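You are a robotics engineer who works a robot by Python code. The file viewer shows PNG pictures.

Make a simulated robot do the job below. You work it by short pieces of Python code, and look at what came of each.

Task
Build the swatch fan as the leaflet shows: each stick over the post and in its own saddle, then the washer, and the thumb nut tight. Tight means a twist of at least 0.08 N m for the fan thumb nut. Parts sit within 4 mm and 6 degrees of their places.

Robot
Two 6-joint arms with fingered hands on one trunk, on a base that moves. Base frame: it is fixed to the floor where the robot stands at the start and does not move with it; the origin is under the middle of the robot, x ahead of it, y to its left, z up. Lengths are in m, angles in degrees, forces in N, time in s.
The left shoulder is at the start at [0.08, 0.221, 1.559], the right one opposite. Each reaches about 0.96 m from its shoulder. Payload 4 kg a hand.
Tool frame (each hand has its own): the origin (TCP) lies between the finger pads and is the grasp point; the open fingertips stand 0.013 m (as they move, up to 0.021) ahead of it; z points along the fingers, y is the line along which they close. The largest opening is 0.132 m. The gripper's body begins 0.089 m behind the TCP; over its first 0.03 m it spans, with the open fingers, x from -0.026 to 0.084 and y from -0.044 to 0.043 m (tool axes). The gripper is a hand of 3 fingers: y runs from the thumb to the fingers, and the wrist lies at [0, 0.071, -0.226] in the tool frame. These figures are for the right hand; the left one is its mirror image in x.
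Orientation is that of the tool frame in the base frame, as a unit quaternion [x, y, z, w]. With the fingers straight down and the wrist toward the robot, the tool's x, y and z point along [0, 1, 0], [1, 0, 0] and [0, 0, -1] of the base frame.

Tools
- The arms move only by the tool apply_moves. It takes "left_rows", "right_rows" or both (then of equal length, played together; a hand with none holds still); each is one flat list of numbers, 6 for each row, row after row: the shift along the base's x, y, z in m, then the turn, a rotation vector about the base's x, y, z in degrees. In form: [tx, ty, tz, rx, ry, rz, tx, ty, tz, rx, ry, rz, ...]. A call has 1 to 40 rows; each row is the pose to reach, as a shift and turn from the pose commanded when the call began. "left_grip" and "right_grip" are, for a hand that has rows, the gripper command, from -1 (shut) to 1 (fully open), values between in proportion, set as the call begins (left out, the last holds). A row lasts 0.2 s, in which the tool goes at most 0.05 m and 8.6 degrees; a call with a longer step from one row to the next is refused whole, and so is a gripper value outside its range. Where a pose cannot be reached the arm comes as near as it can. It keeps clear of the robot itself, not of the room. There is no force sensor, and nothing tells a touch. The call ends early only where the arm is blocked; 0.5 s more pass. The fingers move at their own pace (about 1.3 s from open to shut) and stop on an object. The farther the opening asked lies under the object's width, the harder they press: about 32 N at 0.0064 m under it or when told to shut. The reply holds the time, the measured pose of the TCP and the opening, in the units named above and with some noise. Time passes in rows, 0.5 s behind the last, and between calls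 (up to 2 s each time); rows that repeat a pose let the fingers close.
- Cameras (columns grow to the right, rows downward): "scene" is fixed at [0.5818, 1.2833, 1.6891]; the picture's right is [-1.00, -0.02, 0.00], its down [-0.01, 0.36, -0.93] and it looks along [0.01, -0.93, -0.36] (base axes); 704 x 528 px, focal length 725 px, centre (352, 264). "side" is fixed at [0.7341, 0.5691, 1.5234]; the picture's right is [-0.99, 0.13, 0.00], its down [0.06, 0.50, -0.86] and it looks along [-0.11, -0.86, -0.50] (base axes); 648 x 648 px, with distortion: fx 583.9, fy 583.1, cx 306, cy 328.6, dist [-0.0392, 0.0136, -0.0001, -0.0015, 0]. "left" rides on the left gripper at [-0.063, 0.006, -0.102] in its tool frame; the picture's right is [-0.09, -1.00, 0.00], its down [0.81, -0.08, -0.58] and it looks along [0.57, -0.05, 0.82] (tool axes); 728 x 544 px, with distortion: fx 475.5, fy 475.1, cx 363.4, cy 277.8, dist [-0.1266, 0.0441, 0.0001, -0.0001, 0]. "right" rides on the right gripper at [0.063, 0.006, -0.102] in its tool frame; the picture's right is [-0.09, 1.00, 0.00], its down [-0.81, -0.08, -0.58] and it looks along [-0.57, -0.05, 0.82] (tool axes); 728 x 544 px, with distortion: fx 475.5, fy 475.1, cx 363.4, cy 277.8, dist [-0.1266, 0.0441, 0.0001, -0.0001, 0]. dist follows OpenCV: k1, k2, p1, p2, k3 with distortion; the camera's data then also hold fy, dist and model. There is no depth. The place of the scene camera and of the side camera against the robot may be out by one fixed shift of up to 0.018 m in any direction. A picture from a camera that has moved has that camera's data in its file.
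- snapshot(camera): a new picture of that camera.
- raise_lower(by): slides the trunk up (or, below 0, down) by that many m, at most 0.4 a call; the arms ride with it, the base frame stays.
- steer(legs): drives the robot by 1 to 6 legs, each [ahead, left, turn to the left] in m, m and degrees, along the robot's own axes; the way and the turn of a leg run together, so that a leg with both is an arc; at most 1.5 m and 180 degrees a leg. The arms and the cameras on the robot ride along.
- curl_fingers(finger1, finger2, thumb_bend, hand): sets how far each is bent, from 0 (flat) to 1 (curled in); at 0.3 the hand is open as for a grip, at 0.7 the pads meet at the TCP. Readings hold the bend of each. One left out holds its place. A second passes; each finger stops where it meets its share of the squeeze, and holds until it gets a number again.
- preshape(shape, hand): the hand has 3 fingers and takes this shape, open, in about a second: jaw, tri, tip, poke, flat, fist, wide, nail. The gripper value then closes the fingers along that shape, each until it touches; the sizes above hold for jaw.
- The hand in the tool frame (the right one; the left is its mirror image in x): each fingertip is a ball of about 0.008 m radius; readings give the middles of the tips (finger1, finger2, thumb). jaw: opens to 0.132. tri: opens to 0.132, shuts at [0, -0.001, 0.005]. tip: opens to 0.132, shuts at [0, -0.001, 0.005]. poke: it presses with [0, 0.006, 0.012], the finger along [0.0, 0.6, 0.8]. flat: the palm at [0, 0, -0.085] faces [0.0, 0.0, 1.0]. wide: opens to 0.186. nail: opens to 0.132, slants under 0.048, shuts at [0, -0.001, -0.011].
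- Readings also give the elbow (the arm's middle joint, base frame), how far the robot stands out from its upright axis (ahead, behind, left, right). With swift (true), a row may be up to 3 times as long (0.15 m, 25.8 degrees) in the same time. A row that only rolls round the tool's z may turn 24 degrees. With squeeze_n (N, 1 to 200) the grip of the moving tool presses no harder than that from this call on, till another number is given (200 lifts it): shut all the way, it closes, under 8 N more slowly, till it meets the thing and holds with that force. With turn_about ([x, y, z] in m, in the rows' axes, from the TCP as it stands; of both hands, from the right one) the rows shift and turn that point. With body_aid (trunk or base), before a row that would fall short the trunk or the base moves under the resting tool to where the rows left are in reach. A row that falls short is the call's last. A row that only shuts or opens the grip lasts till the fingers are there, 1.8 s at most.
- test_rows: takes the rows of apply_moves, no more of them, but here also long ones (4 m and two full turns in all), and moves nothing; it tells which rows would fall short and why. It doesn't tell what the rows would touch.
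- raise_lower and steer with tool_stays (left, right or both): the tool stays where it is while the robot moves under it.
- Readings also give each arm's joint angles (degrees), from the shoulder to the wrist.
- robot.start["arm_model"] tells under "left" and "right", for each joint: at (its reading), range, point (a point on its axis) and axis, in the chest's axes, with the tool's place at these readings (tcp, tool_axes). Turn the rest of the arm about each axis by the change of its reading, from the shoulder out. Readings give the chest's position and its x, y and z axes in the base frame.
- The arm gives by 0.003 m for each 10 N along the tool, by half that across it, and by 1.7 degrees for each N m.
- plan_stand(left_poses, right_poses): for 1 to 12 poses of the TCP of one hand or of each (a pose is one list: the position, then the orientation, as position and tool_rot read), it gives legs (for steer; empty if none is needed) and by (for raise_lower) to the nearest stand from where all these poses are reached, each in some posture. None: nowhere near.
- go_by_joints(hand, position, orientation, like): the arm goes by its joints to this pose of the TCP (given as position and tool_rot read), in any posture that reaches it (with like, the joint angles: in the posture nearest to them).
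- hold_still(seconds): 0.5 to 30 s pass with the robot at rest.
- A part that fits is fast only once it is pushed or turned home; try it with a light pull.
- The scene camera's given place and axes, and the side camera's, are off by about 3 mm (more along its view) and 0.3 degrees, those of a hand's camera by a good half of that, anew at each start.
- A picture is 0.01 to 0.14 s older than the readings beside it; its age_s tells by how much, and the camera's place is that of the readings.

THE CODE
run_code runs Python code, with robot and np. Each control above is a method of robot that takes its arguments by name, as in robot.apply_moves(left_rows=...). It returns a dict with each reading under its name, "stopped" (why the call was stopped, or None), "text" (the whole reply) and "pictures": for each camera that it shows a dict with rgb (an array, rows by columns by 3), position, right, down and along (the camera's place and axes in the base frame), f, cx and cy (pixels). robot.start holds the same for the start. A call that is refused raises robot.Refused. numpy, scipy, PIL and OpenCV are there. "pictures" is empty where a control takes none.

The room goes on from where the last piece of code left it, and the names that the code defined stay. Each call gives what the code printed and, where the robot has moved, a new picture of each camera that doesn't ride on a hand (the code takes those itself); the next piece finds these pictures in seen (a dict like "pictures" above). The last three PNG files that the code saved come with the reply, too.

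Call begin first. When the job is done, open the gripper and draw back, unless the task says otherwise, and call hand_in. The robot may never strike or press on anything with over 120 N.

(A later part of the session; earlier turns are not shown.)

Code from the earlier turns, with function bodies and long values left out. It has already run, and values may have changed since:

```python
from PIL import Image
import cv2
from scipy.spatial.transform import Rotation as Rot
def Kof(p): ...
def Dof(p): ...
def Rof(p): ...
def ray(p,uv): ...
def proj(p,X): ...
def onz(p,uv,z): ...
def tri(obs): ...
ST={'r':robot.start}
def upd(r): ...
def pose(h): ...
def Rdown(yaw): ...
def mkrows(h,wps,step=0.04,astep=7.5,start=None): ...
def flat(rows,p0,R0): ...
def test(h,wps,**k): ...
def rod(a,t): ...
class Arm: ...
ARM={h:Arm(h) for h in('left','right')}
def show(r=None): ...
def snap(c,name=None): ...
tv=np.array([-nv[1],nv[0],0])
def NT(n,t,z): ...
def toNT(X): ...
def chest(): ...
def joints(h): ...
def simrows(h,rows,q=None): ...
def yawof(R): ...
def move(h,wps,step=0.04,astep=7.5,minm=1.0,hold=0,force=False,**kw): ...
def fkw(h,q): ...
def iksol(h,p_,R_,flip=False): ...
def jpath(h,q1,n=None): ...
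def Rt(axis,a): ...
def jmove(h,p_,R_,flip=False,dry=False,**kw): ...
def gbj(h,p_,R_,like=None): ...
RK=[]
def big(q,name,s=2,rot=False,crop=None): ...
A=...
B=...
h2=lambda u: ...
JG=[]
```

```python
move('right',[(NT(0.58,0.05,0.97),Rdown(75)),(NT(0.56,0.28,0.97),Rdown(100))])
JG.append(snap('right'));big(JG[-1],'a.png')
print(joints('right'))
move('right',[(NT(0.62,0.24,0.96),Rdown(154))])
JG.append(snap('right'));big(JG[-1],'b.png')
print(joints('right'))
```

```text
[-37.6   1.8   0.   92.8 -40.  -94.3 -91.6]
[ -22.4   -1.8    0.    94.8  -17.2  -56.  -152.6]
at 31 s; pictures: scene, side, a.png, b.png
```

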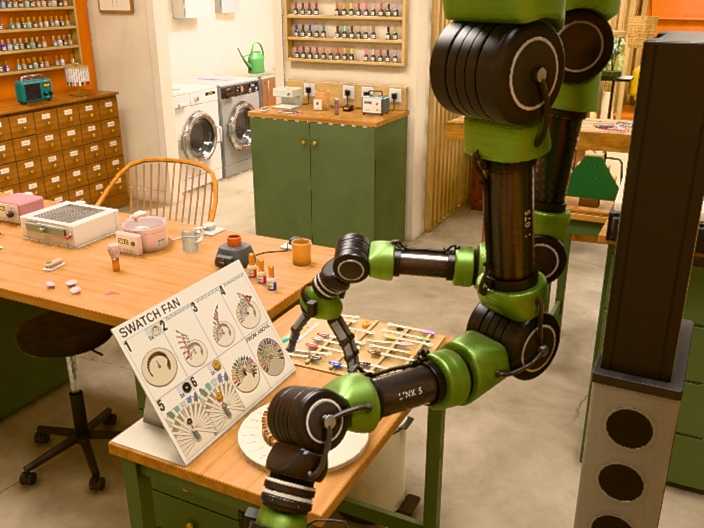

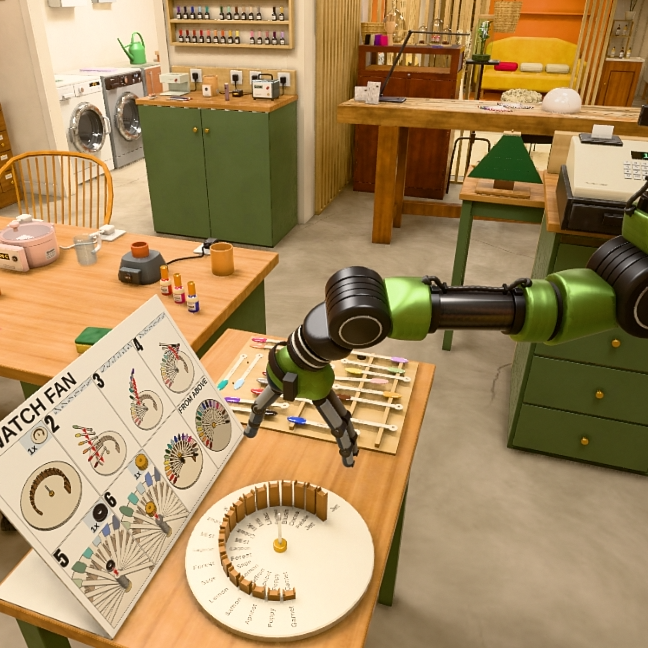

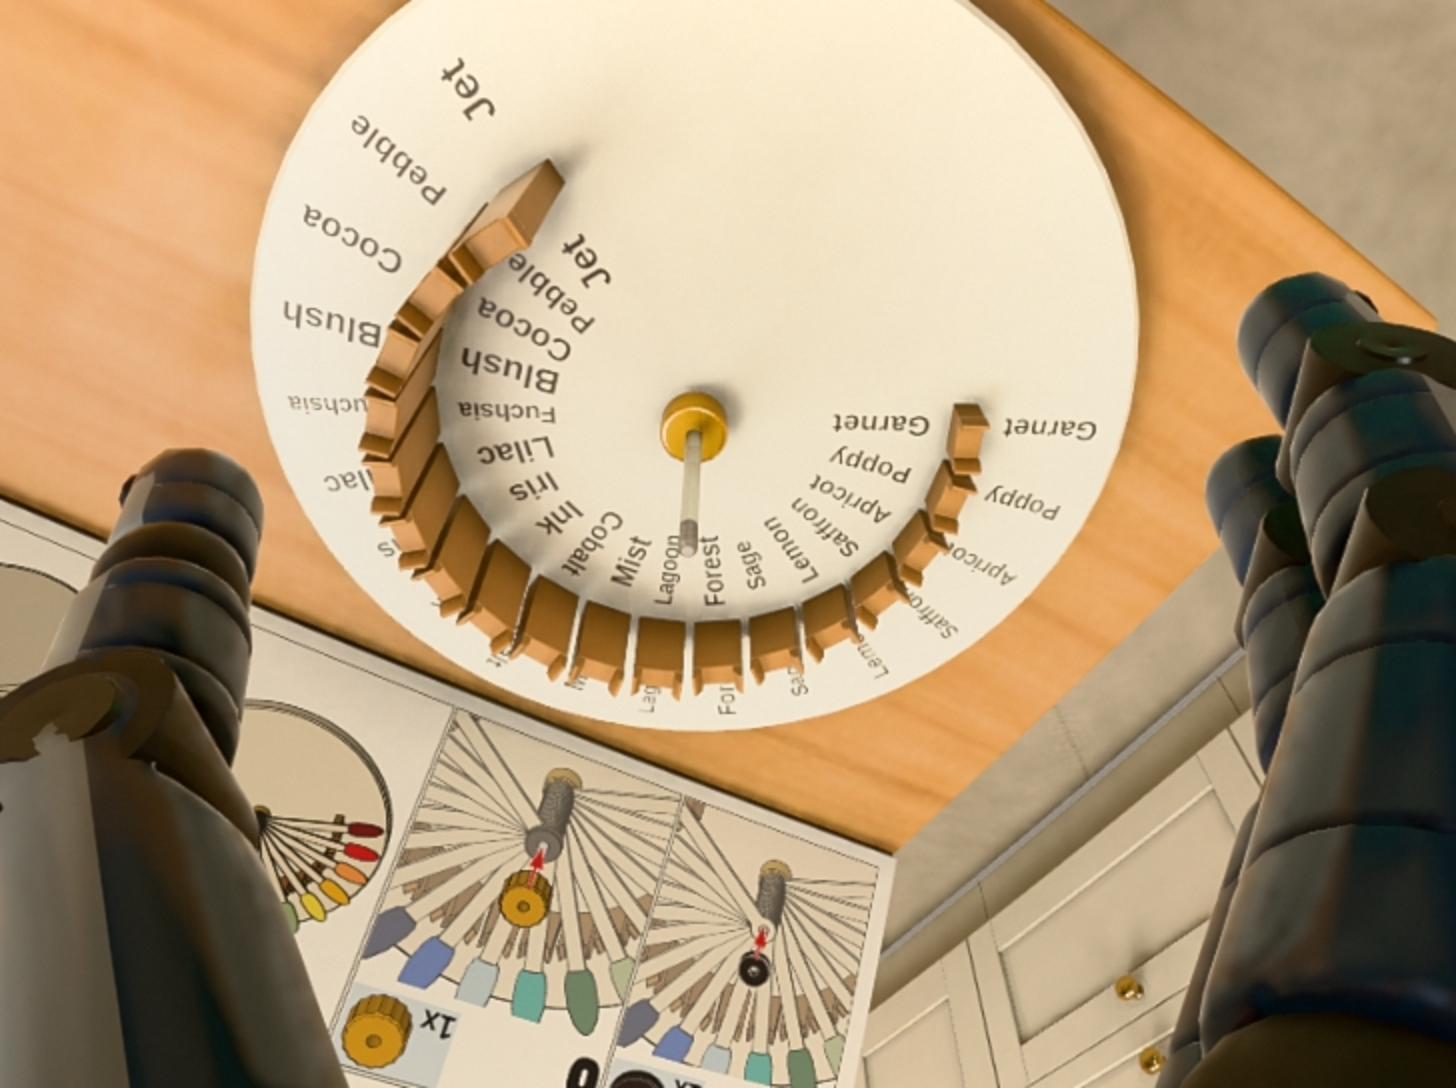

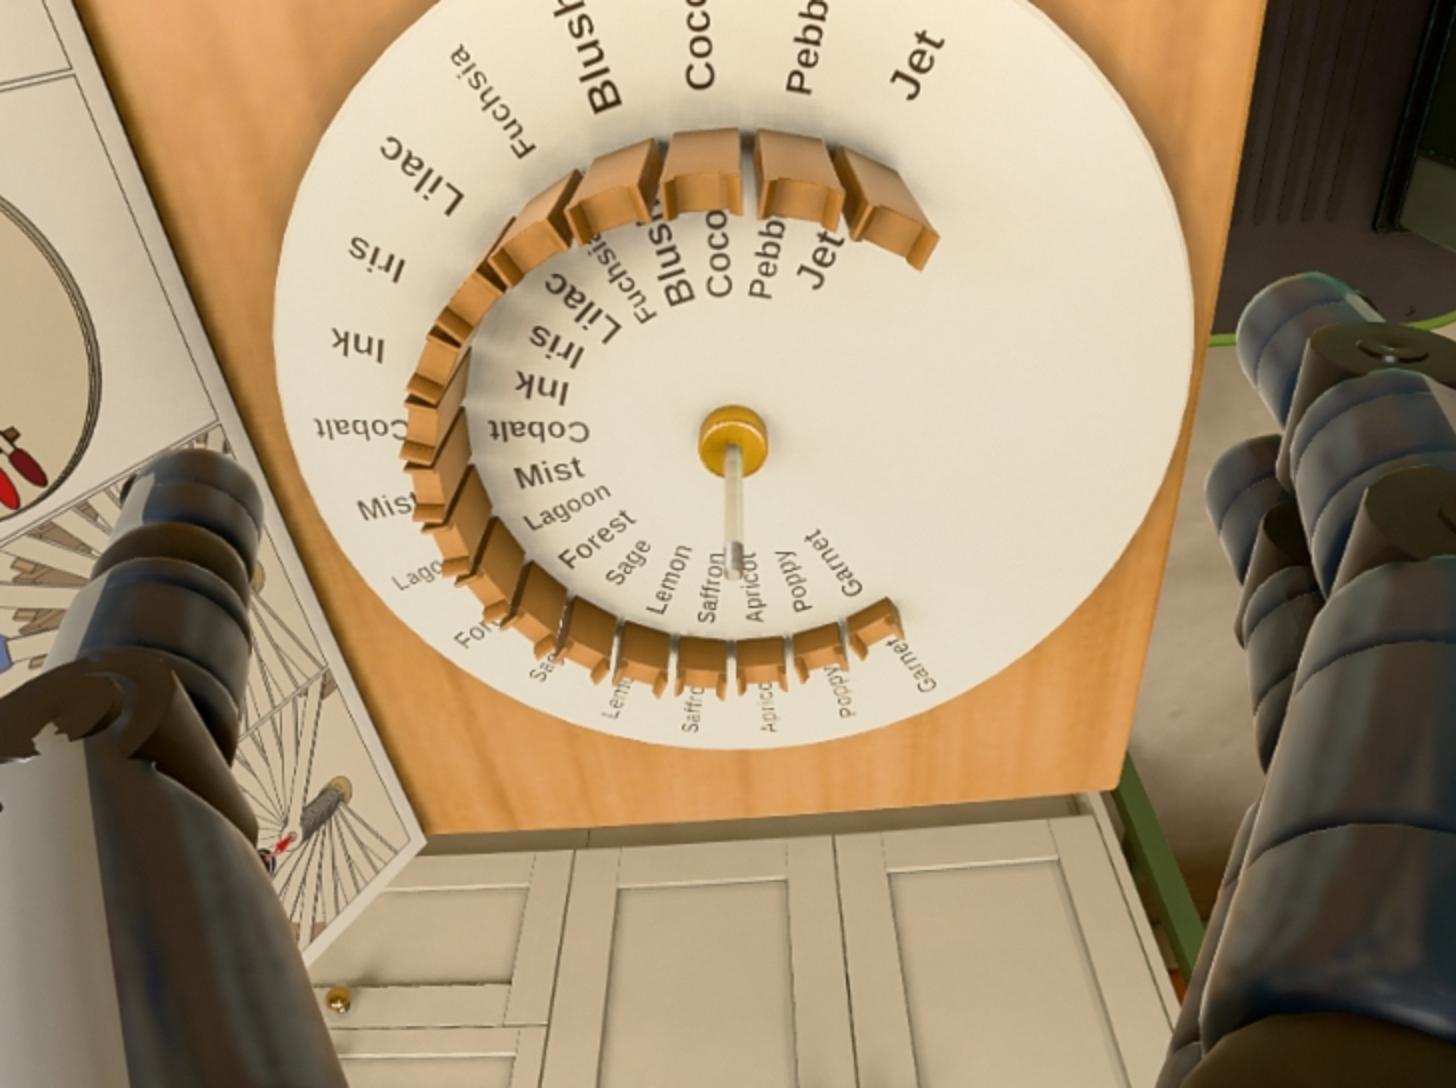

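```python
r=upd(robot.preshape(shape='nail',hand='right'))
print(r['right_gripper_width'],r['right_fingertips'],r['right_bend'])
def grip(h,g,n=1,**kw):
    r=upd(robot.apply_moves(**{h+'_rows':[0.]*6*n,h+'_grip':g},**kw));return r
ims=[]
for w in (0.05,0.03,0.02,0.012,0.0):
    r=grip('right',w/0.132*2-1)
    print(w,r['time_s'],r['right_gripper_width'],r['right_fingertips'],r['right_bend'],r['right_position'])
    q=snap('right');ims.append(q)
    if w==0.02: sd=snap('side')
big(ims[2],'a.png');big(ims[4],'b.png');big(sd,'c.png',s=5,crop=(220,320,400,500))
```

```text
0.1319 [[0.0119, 0.0745, 0.005], [-0.0123, 0.0742, 0.0057], [-0.0006, -0.0759, 0.0045]] [0.3, 0.3, 0.3]
0.05 34.2 0.0495 [[0.0126, 0.0322, -0.0102], [-0.012, 0.0325, -0.0097], [-0.0002, -0.0324, -0.0106]] [0.58, 0.58, 0.48] [0.6625, -0.0565, 0.9604]
0.03 35.4 0.0269 [[0.0113, 0.0195, -0.0121], [-0.0132, 0.0204, -0.0125], [0.0005, -0.0192, -0.0136]] [0.69, 0.69, 0.48] [0.6625, -0.0565, 0.9604]
0.02 36.5 0.0193 [[0.0128, 0.018, -0.0108], [-0.0116, 0.0188, -0.0101], [0.0003, -0.018, -0.0116]] [0.7, 0.7, 0.49] [0.6625, -0.0565, 0.9604]
0.012 37.6 0.0126 [[0.0129, 0.0143, -0.0108], [-0.0122, 0.0141, -0.0108], [0.0003, -0.0148, -0.0125]] [0.72, 0.72, 0.53] [0.6625, -0.0565, 0.9604]
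0.0 38.9 0.0001 [[0.012, 0.0011, -0.0143], [-0.0125, 0.0006, -0.0137], [-0.0003, -0.0005, -0.0167]] [0.78, 0.78, 0.63] [0.6625, -0.0565, 0.9604]
at 40 s; pictures: scene, side, a.png, b.png, c.png
```

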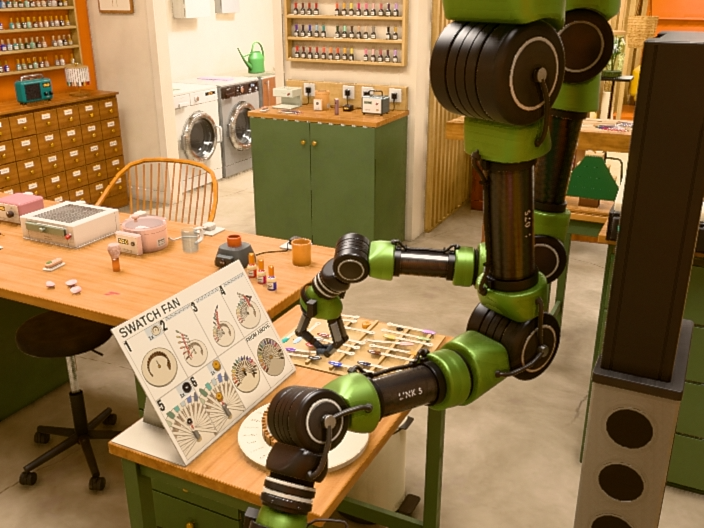

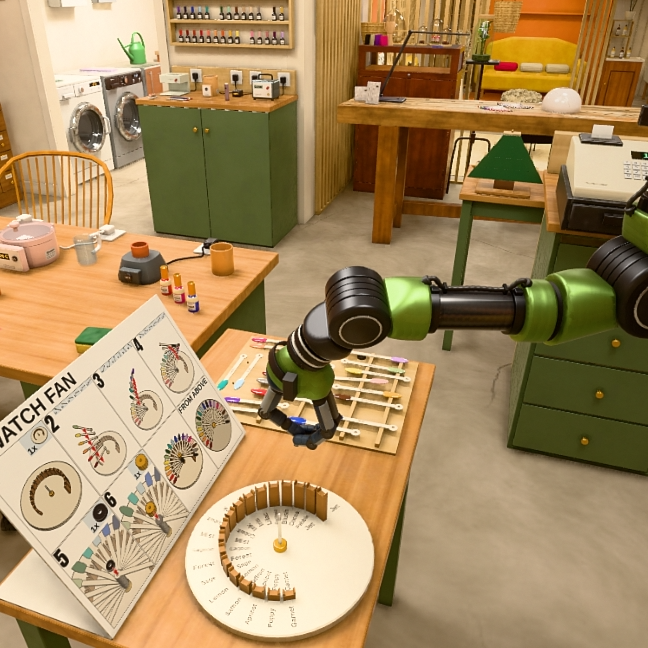

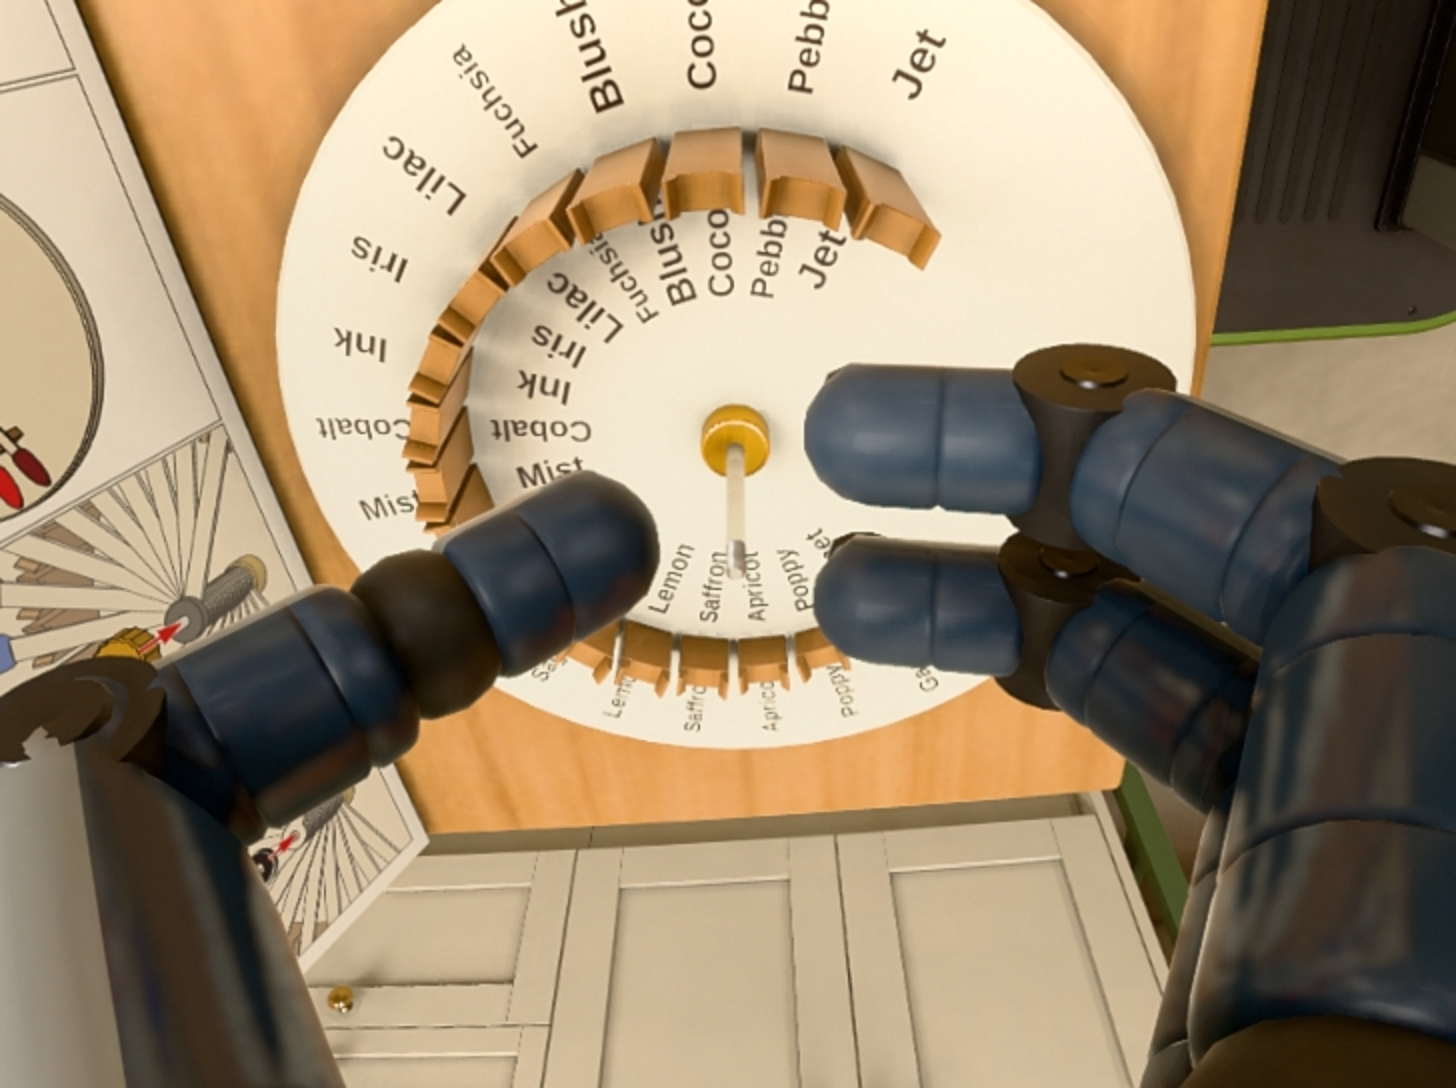

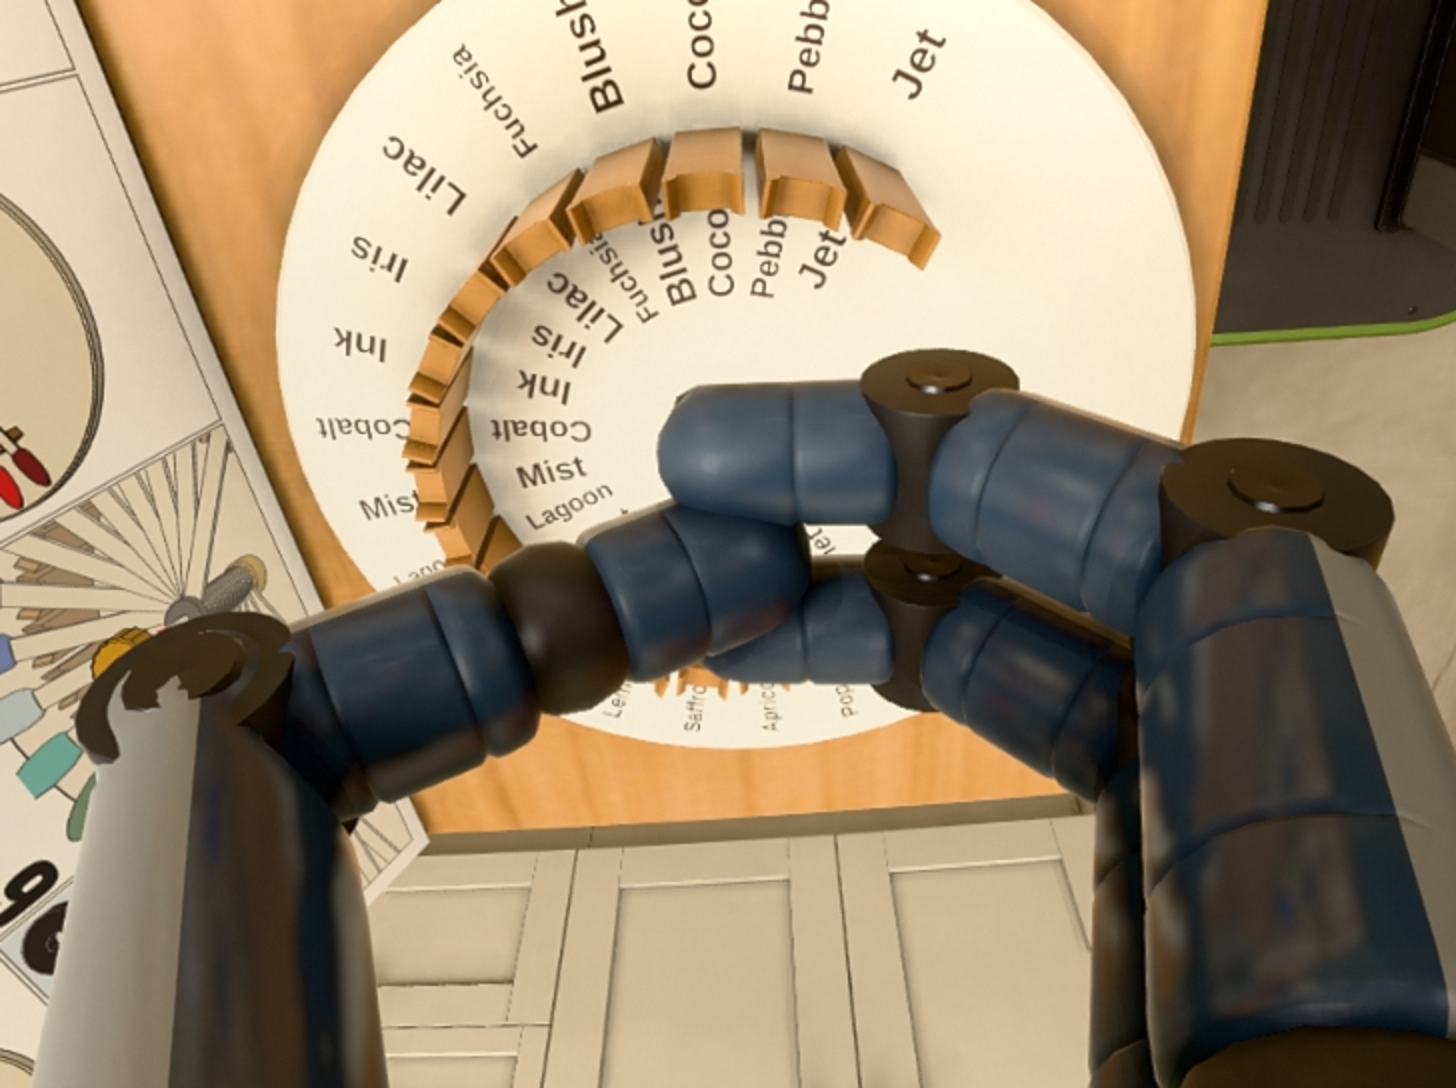

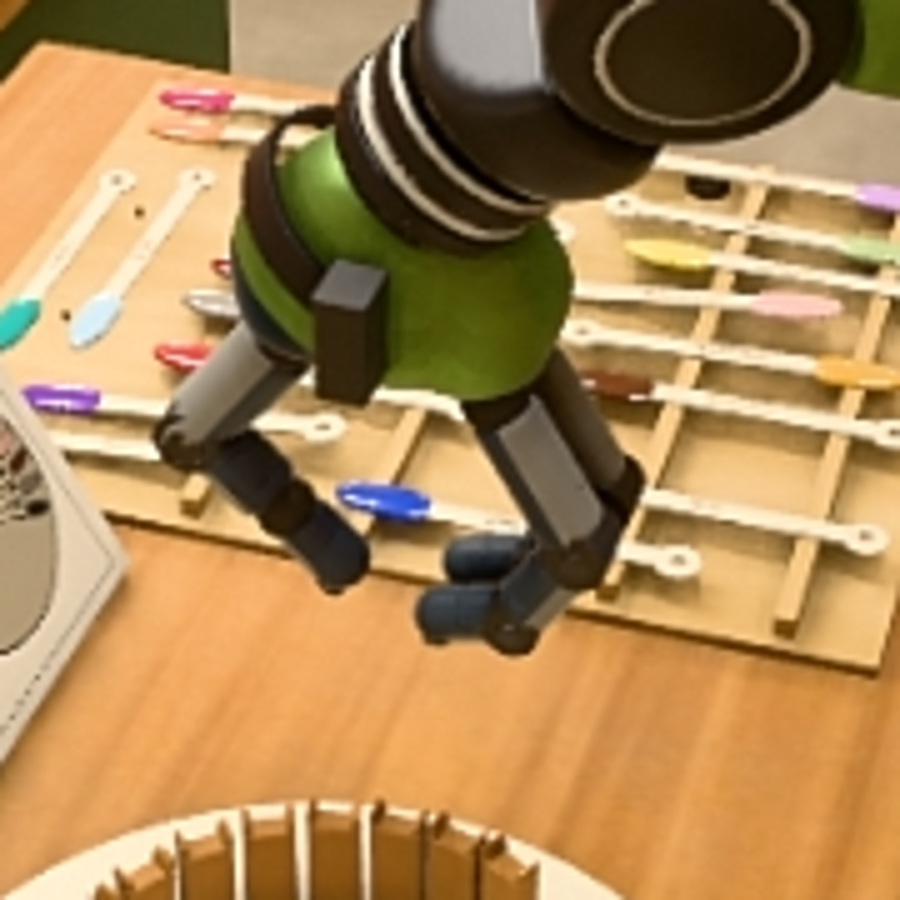

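```python
tiles=[];tiles2=[]
for sh in ('jaw','tip','tri'):
    r=upd(robot.preshape(shape=sh,hand='right'))
    for w in (0.03,0.02,0.010,0.0):
        r=grip('right',w/0.132*2-1)
        print(sh,w,r['right_gripper_width'],r['right_fingertips'],r['right_bend'])
        if w in(0.02,0.0):
            q=snap('right');sd=snap('side')
            tiles.append(q['rgb'][120:440,120:620]);tiles2.append(cv2.resize(sd['rgb'][370:480,250:370],None,fx=4,fy=4,interpolation=cv2.INTER_CUBIC))
def grid(ts,nc):
    ts=list(ts)
    while len(ts)%nc: ts.append(np.zeros_like(ts[0]))
    return np.vstack([np.hstack(ts[i:i+nc]) for i in range(0,len(ts),nc)])
Image.fromarray(grid(tiles,2)).save('a.png');Image.fromarray(grid(tiles2,2)).save('b.png')
```

```text
jaw 0.03 0.0248 [[0.0119, 0.0168, 0.0035], [-0.0121, 0.0177, 0.0043], [0.0005, -0.0151, 0.0014]] [0.65, 0.65, 0.64]
jaw 0.02 0.0184 [[0.0119, 0.0155, 0.0036], [-0.0121, 0.0148, 0.0047], [-0.0003, -0.0139, 0.0014]] [0.66, 0.66, 0.65]
jaw 0.01 0.0108 [[0.0124, 0.0121, 0.0035], [-0.0117, 0.0113, 0.004], [0.0, -0.0121, 0.0027]] [0.68, 0.68, 0.67]
jaw 0.0 0.0001 [[0.0121, -0.0003, 0.0026], [-0.0118, 0.0003, 0.0019], [0.0003, 0.002, -0.0007]] [0.74, 0.74, 0.76]
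tip 0.03 0.0301 [[0.0115, 0.0223, 0.0048], [-0.0127, 0.0226, 0.0052], [0.0001, -0.0243, 0.0037]] [0.61, 0.61, 0.61]
tip 0.02 0.0184 [[0.0118, 0.0145, 0.0035], [-0.0118, 0.0151, 0.004], [0.0006, -0.0153, 0.0023]] [0.66, 0.66, 0.65]
tip 0.01 0.0087 [[0.0117, 0.0121, 0.0051], [-0.0114, 0.0124, 0.0049], [-0.0005, -0.0137, 0.0036]] [0.67, 0.67, 0.67]
tip 0.0 0.0 [[0.0124, 0.0, 0.0031], [-0.013, -0.0007, 0.003], [0.0002, 0.001, -0.0011]] [0.74, 0.74, 0.76]
tri 0.03 0.0293 [[0.0115, 0.0224, 0.0051], [-0.0123, 0.0223, 0.0047], [-0.0002, -0.0232, 0.0039]] [0.62, 0.62, 0.61]
tri 0.02 0.0207 [[0.0114, 0.0166, 0.0046], [-0.0115, 0.0173, 0.0052], [0.0, -0.019, 0.004]] [0.65, 0.65, 0.64]
tri 0.01 0.0117 [[0.012, 0.0133, 0.0048], [-0.0123, 0.0124, 0.0045], [-0.0002, -0.0143, 0.0048]] [0.67, 0.67, 0.67]
tri 0.0 0.0001 [[0.0125, 0.0003, 0.0031], [-0.0109, -0.0006, 0.0028], [-0.0002, 0.0017, -0.0001]] [0.73, 0.73, 0.75]
at 61 s; pictures: scene, side, a.png, b.png
```

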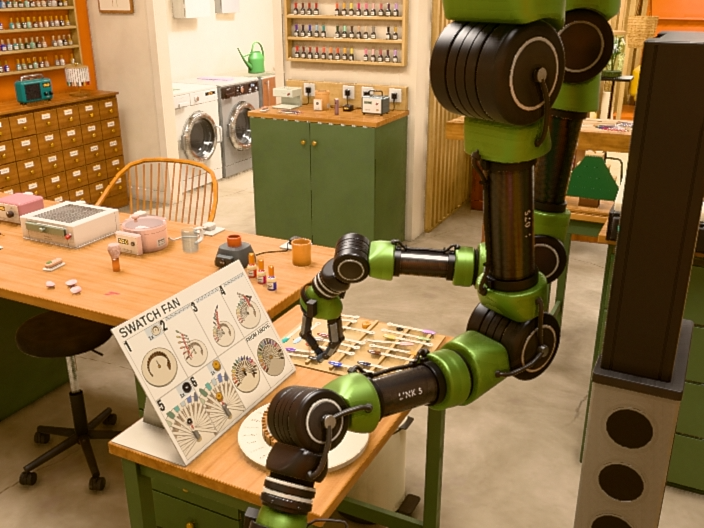

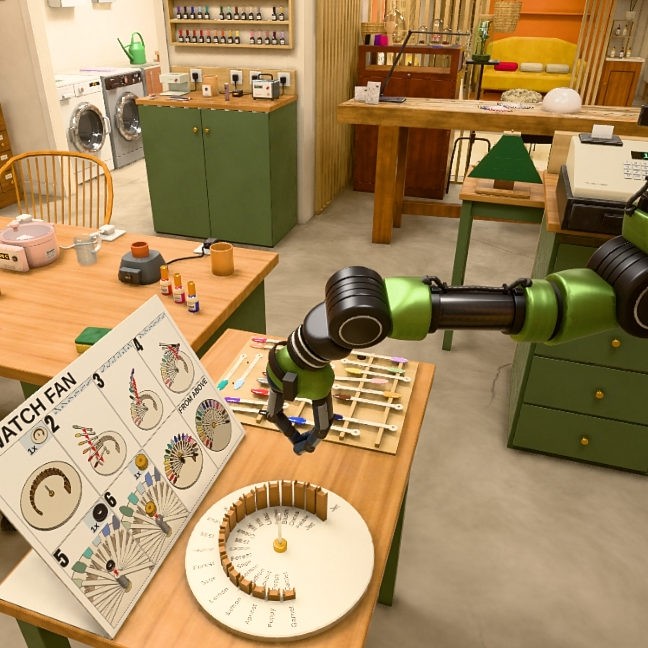

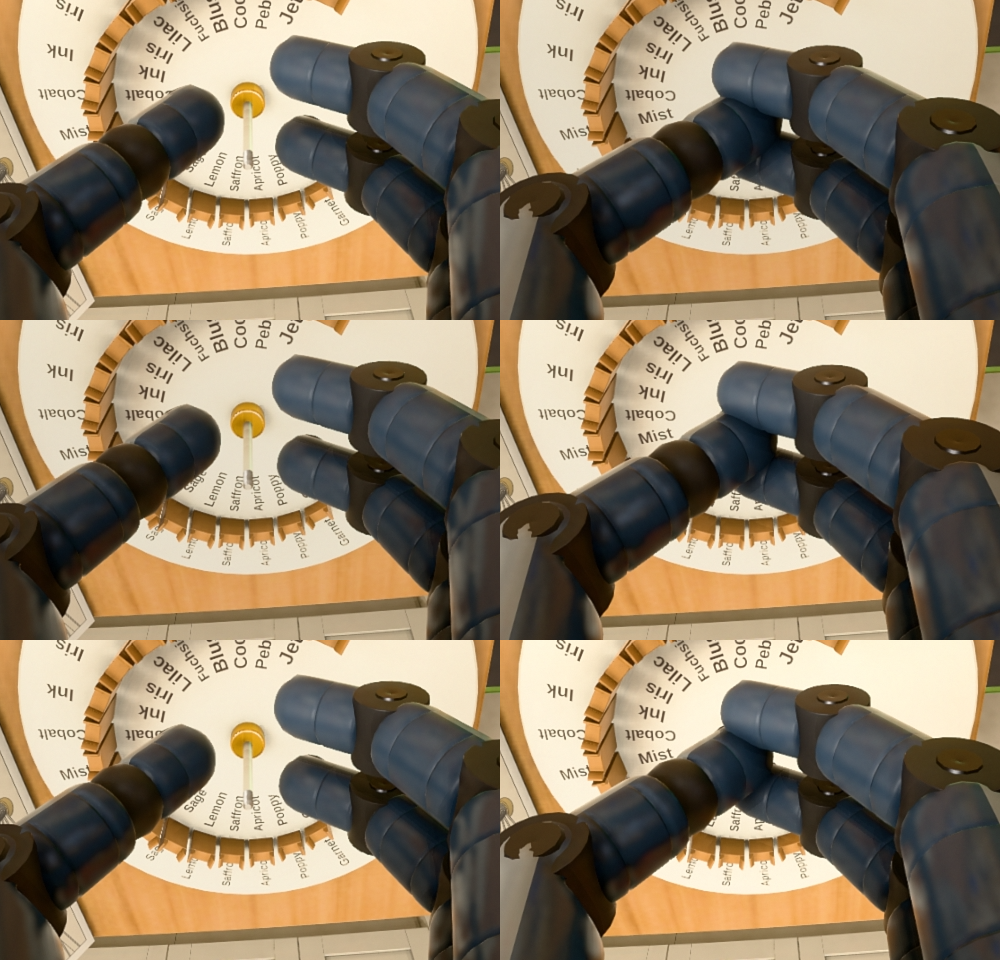

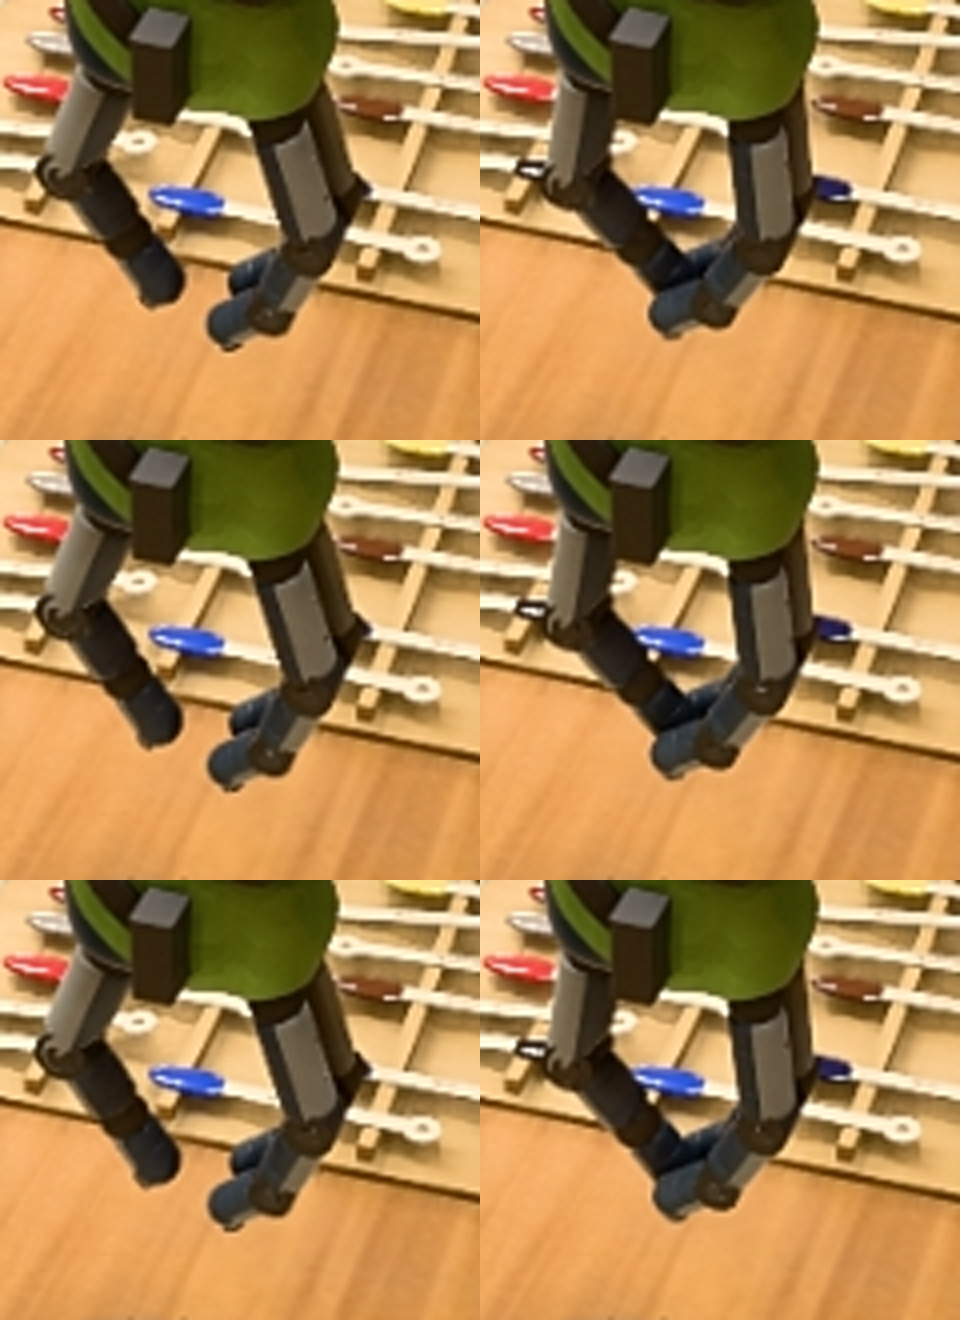

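```python
CAMT={'left':(np.array([-0.063,0.006,-0.102]),np.array([[-0.09,-1,0],[0.81,-0.08,-0.58],[0.57,-0.05,0.82]]).T),
      'right':(np.array([0.063,0.006,-0.102]),np.array([[-0.09,1,0],[-0.81,-0.08,-0.58],[-0.57,-0.05,0.82]]).T)}
for h in CAMT:
    u,_,v=np.linalg.svd(CAMT[h][1]);CAMT[h]=(CAMT[h][0],u@v)
def lookat(h,c,target,roll):
    a=np.array(target)-c;a/=np.linalg.norm(a)
    d=np.array([0,0,-1.]);d=d-a*(d@a);d/=np.linalg.norm(d)
    d=Rt(a,roll).apply(d);rr=np.cross(d,a)
    Rc=np.array([rr,d,a]).T
    Rtool=Rc@CAMT[h][1].T
    return c-Rtool@CAMT[h][0],Rot.from_matrix(Rtool)
tgt=NT(0.62,0.24,0.965)
for roll in range(0,360,30):
    p_,R_=lookat('left',NT(0.62,0.47,0.975),tgt,roll)
    c,C=chest();S=ARM['left'].sols(C.T@(p_-c),C.T@R_.as_matrix())
    print(roll,toNT(p_),toNT(p_+R_.apply([0,0.071,-0.226])),[(np.round(q).astype(int).tolist(),round(ARM['left'].margin(q))) for q in S])
print(joints('left'))
```

```text
0 [0.6196 0.35   0.9769] [0.6908 0.5435 0.8604] []
30 [0.6161 0.35   0.9757] [0.7402 0.5413 0.9115] []
60 [0.6137 0.3501 0.973 ] [0.7574 0.5383 0.9805] []
90 [0.6129 0.3503 0.9694] [0.7377 0.5353 1.0488] []
120 [0.6141 0.3505 0.9659] [0.6865 0.5332 1.0981] [([-1, 22, 0, 49, 40, -75, -151], 21), ([-1, 22, 0, 49, -140, 75, 30], 24)]
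150 [0.6168 0.3506 0.9635] [0.6175 0.5325 1.1152] [([-1, 7, 0, 72, 46, -60, -167], 5), ([-1, 7, 0, 72, -134, 60, 13], 30)]
180 [0.6204 0.3506 0.9627] [0.5492 0.5333 1.0956] [([-1, -3, 0, 80, 67, -43, 159], 13), ([-1, -3, 0, 80, -113, 43, -21], 51)]
210 [0.6239 0.3505 0.9639] [0.4998 0.5355 1.0444] [([-1, -7, 0, 75, 110, -43, 100], 54), ([-1, -7, 0, 75, -70, 43, -80], 59)]
240 [0.6263 0.3504 0.9666] [0.4826 0.5385 0.9755] [([0, -2, 0, 56, 135, -70, 56], 29), ([0, -2, 0, 56, -45, 70, -124], 45)]
270 [0.6271 0.3503 0.9702] [0.5023 0.5415 0.9072] []
300 [0.6259 0.3501 0.9737] [0.5535 0.5436 0.8579] []
330 [0.6232 0.35   0.9761] [0.6225 0.5444 0.8407] []
[  62.8  -16.4    0.   112.1  -21.5  -63.1 -129. ]
at 61 s; pictures: none, as the robot has not moved
```

```python
move('right',[(NT(0.62,0.26,1.0),Rdown(154))])
tgt=NT(0.62,0.26,1.0)
p_,R_=lookat('left',NT(0.62,0.47,1.0),tgt,200)
pre=p_+tv*0.2
q=iksol('left',pre,R_);print(q, iksol('left',p_,R_))
r=gbj('left',pre,R_,q);print(joints('left'))
move('left',[(p_,R_)])
SV={}
for sh,w in (('jaw',0.016),('nail',0.02),('nail',0.012)):
    r=upd(robot.preshape(shape=sh,hand='right')) if sh!=ST['r']['right_shape'] else None
    grip('right',0.03/0.132*2-1)
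    r=grip('right',w/0.132*2-1,n=3)
    q=snap('left');SV[(sh,w)]=(q,r)
    print(r['right_gripper_width'],r['right_fingertips'])
for i,k in enumerate(SV): big(SV[k][0],'abc'[i]+'.png',s=4,rot=True,crop=(200,150,530,400))
```

```text
[ 32.5535   1.1059   0.      74.5013  85.2036 -72.6733 125.3493] [ -0.4613  -7.7405   0.      83.7161  92.9381 -40.7062 126.3856]
[ 33.1   0.6   0.   75.3  85.3 -73.  125.6]
0.0169 [[0.0121, 0.0148, 0.0052], [-0.0117, 0.0148, 0.0052], [0.0003, -0.0166, 0.0039]]
0.0207 [[0.0119, 0.0185, -0.01], [-0.0121, 0.0184, -0.0104], [0.001, -0.0192, -0.0125]]
0.0128 [[0.0121, 0.0143, -0.0114], [-0.0127, 0.0137, -0.011], [0.0, -0.0141, -0.0115]]
at 81 s; pictures: scene, side, a.png, b.png, c.png
```

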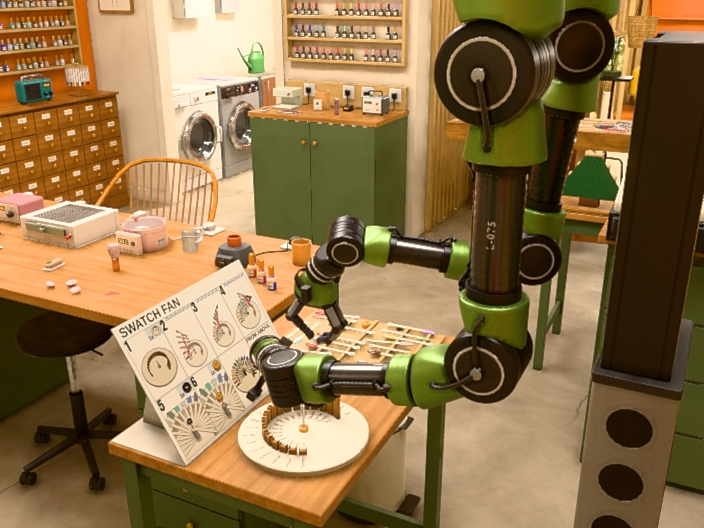

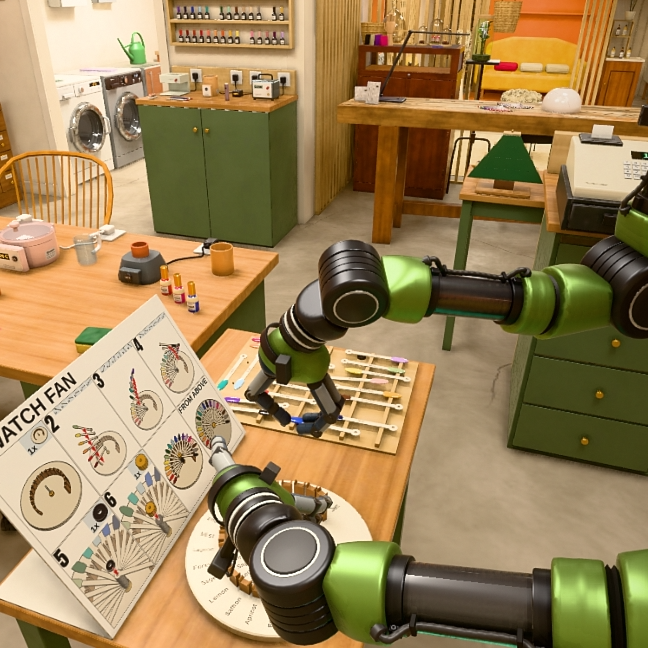

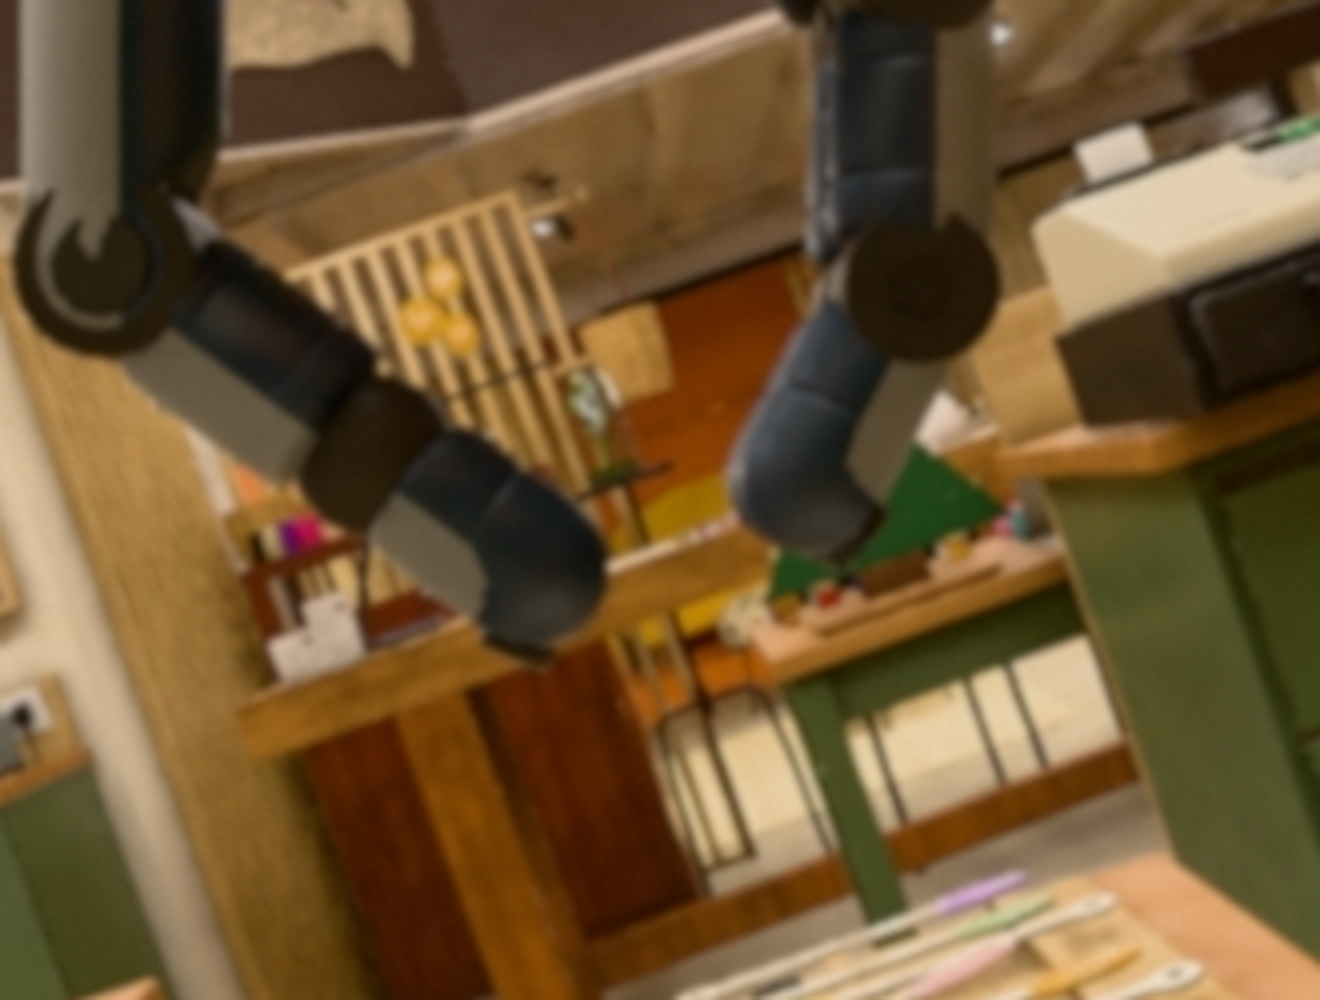

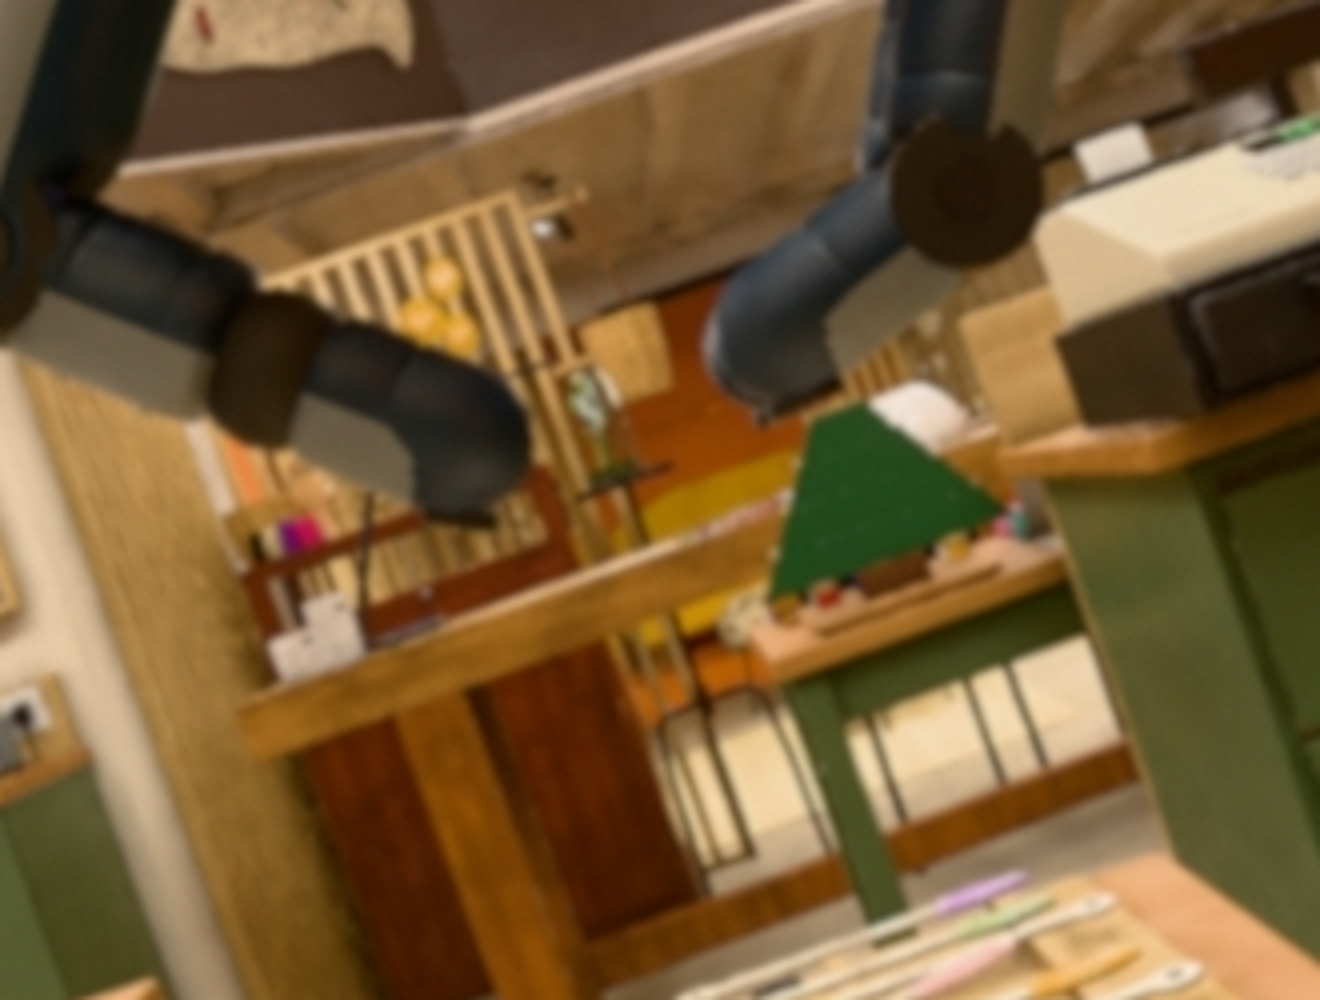

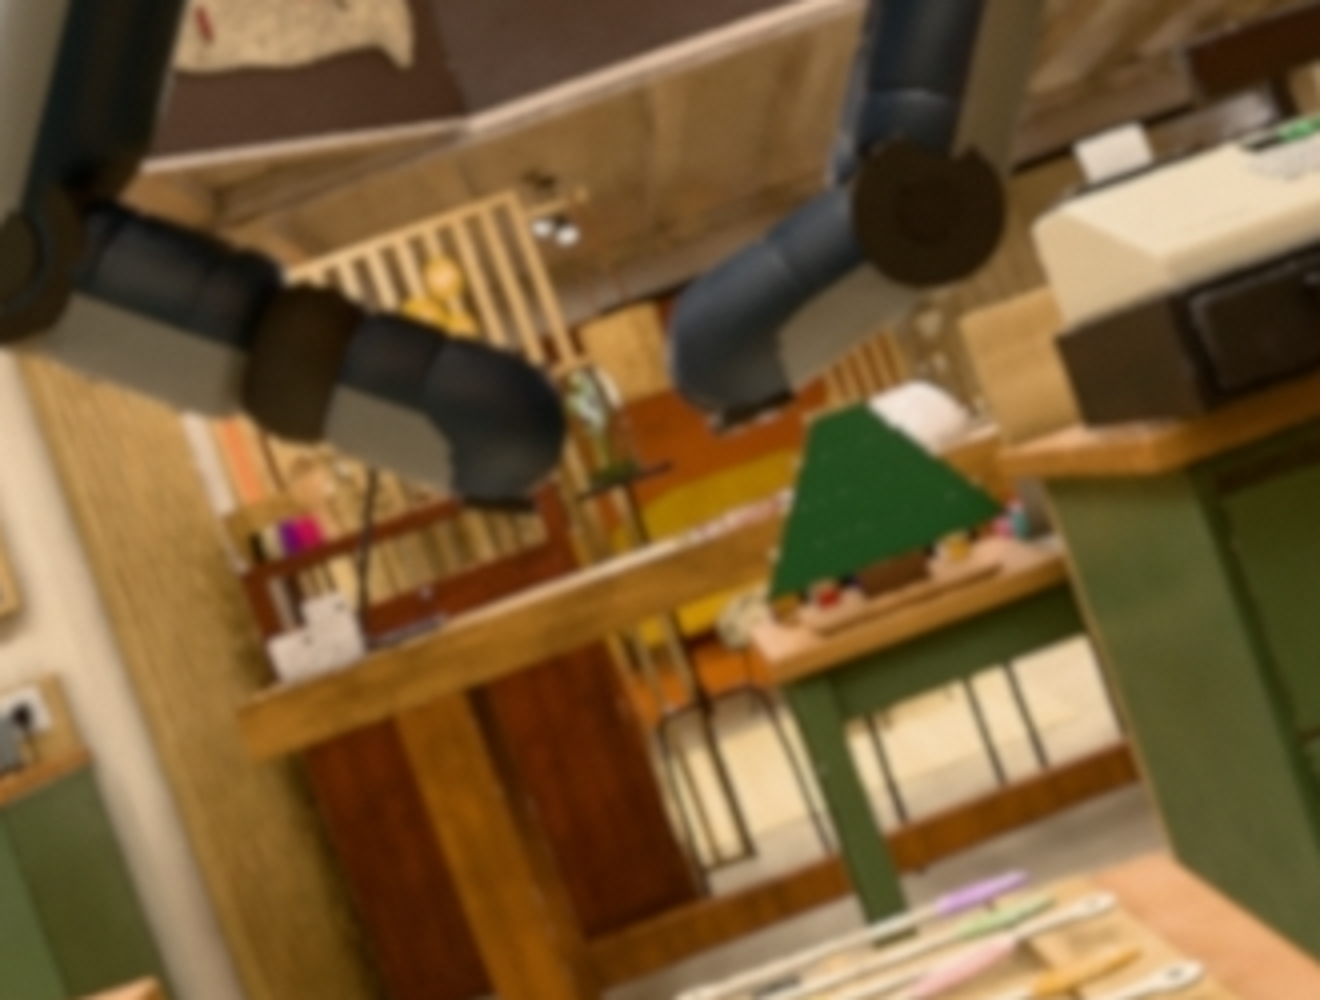

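```python
def ortho(q,o,ex,ey,xr,yr,res=0.0001,gridmm=0,lab=True):
    xs=np.arange(xr[0],xr[1],res);ys=np.arange(yr[0],yr[1],res)
    X,Y=np.meshgrid(xs,ys)
    Pw=np.array(o)+X[...,None]*np.array(ex)+Y[...,None]*np.array(ey)
    c=(Pw-q['position'])@Rof(q)
    x=c[...,0]/c[...,2];y=c[...,1]/c[...,2];k=Dof(q);r2=x*x+y*y
    f=1+k[0]*r2+k[1]*r2*r2+k[4]*r2**3
    xd=x*f+2*k[2]*x*y+k[3]*(r2+2*x*x);yd=y*f+k[2]*(r2+2*y*y)+2*k[3]*x*y
    K=Kof(q);u=K[0,0]*xd+K[0,2];v=K[1,1]*yd+K[1,2];u[c[...,2]<=0]=-10
    im=cv2.remap(q['rgb'],u.astype(np.float32),v.astype(np.float32),cv2.INTER_CUBIC)
    if gridmm:
        ov=im.copy();g=gridmm/1000
        for i in range(int(np.ceil(xr[0]/g)),int(np.floor(xr[1]/g))+1):
            px=int(round((i*g-xr[0])/res));cv2.line(ov,(px,0),(px,im.shape[0]),(0,255,255) if i else (255,0,0),1)
        for i in range(int(np.ceil(yr[0]/g)),int(np.floor(yr[1]/g))+1):
            px=int(round((i*g-yr[0])/res));cv2.line(ov,(0,px),(im.shape[1],px),(0,255,255) if i else (255,0,0),1)
        im=cv2.addWeighted(ov,0.45,im,0.55,0)
        if lab:
            for i in range(int(np.ceil(xr[0]/g)),int(np.floor(xr[1]/g))+1):
                cv2.putText(im,str(round(i*gridmm,1)),(int((i*g-xr[0])/res)+2,12),0,0.4,(255,0,255),1)
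            for i in range(int(np.ceil(yr[0]/g)),int(np.floor(yr[1]/g))+1):
                cv2.putText(im,str(round(i*gridmm,1)),(2,int((i*g-yr[0])/res)-2),0,0.4,(255,0,255),1)
    return im
ts=[]
for k,(q,r) in SV.items():
    Rm=Rot.from_quat(r['right_tool_rot']).as_matrix();o=np.array(r['right_position'])
    im=ortho(q,o-0.006*Rm[:,0],Rm[:,1],Rm[:,2],(-0.06,0.06),(-0.028,0.02),gridmm=5)
    ts.append(np.clip(255*(im/255.)**0.6,0,255).astype(np.uint8))
Image.fromarray(grid(ts,1)).save('a.png')
```

```text
at 81 s; pictures: a.png
```

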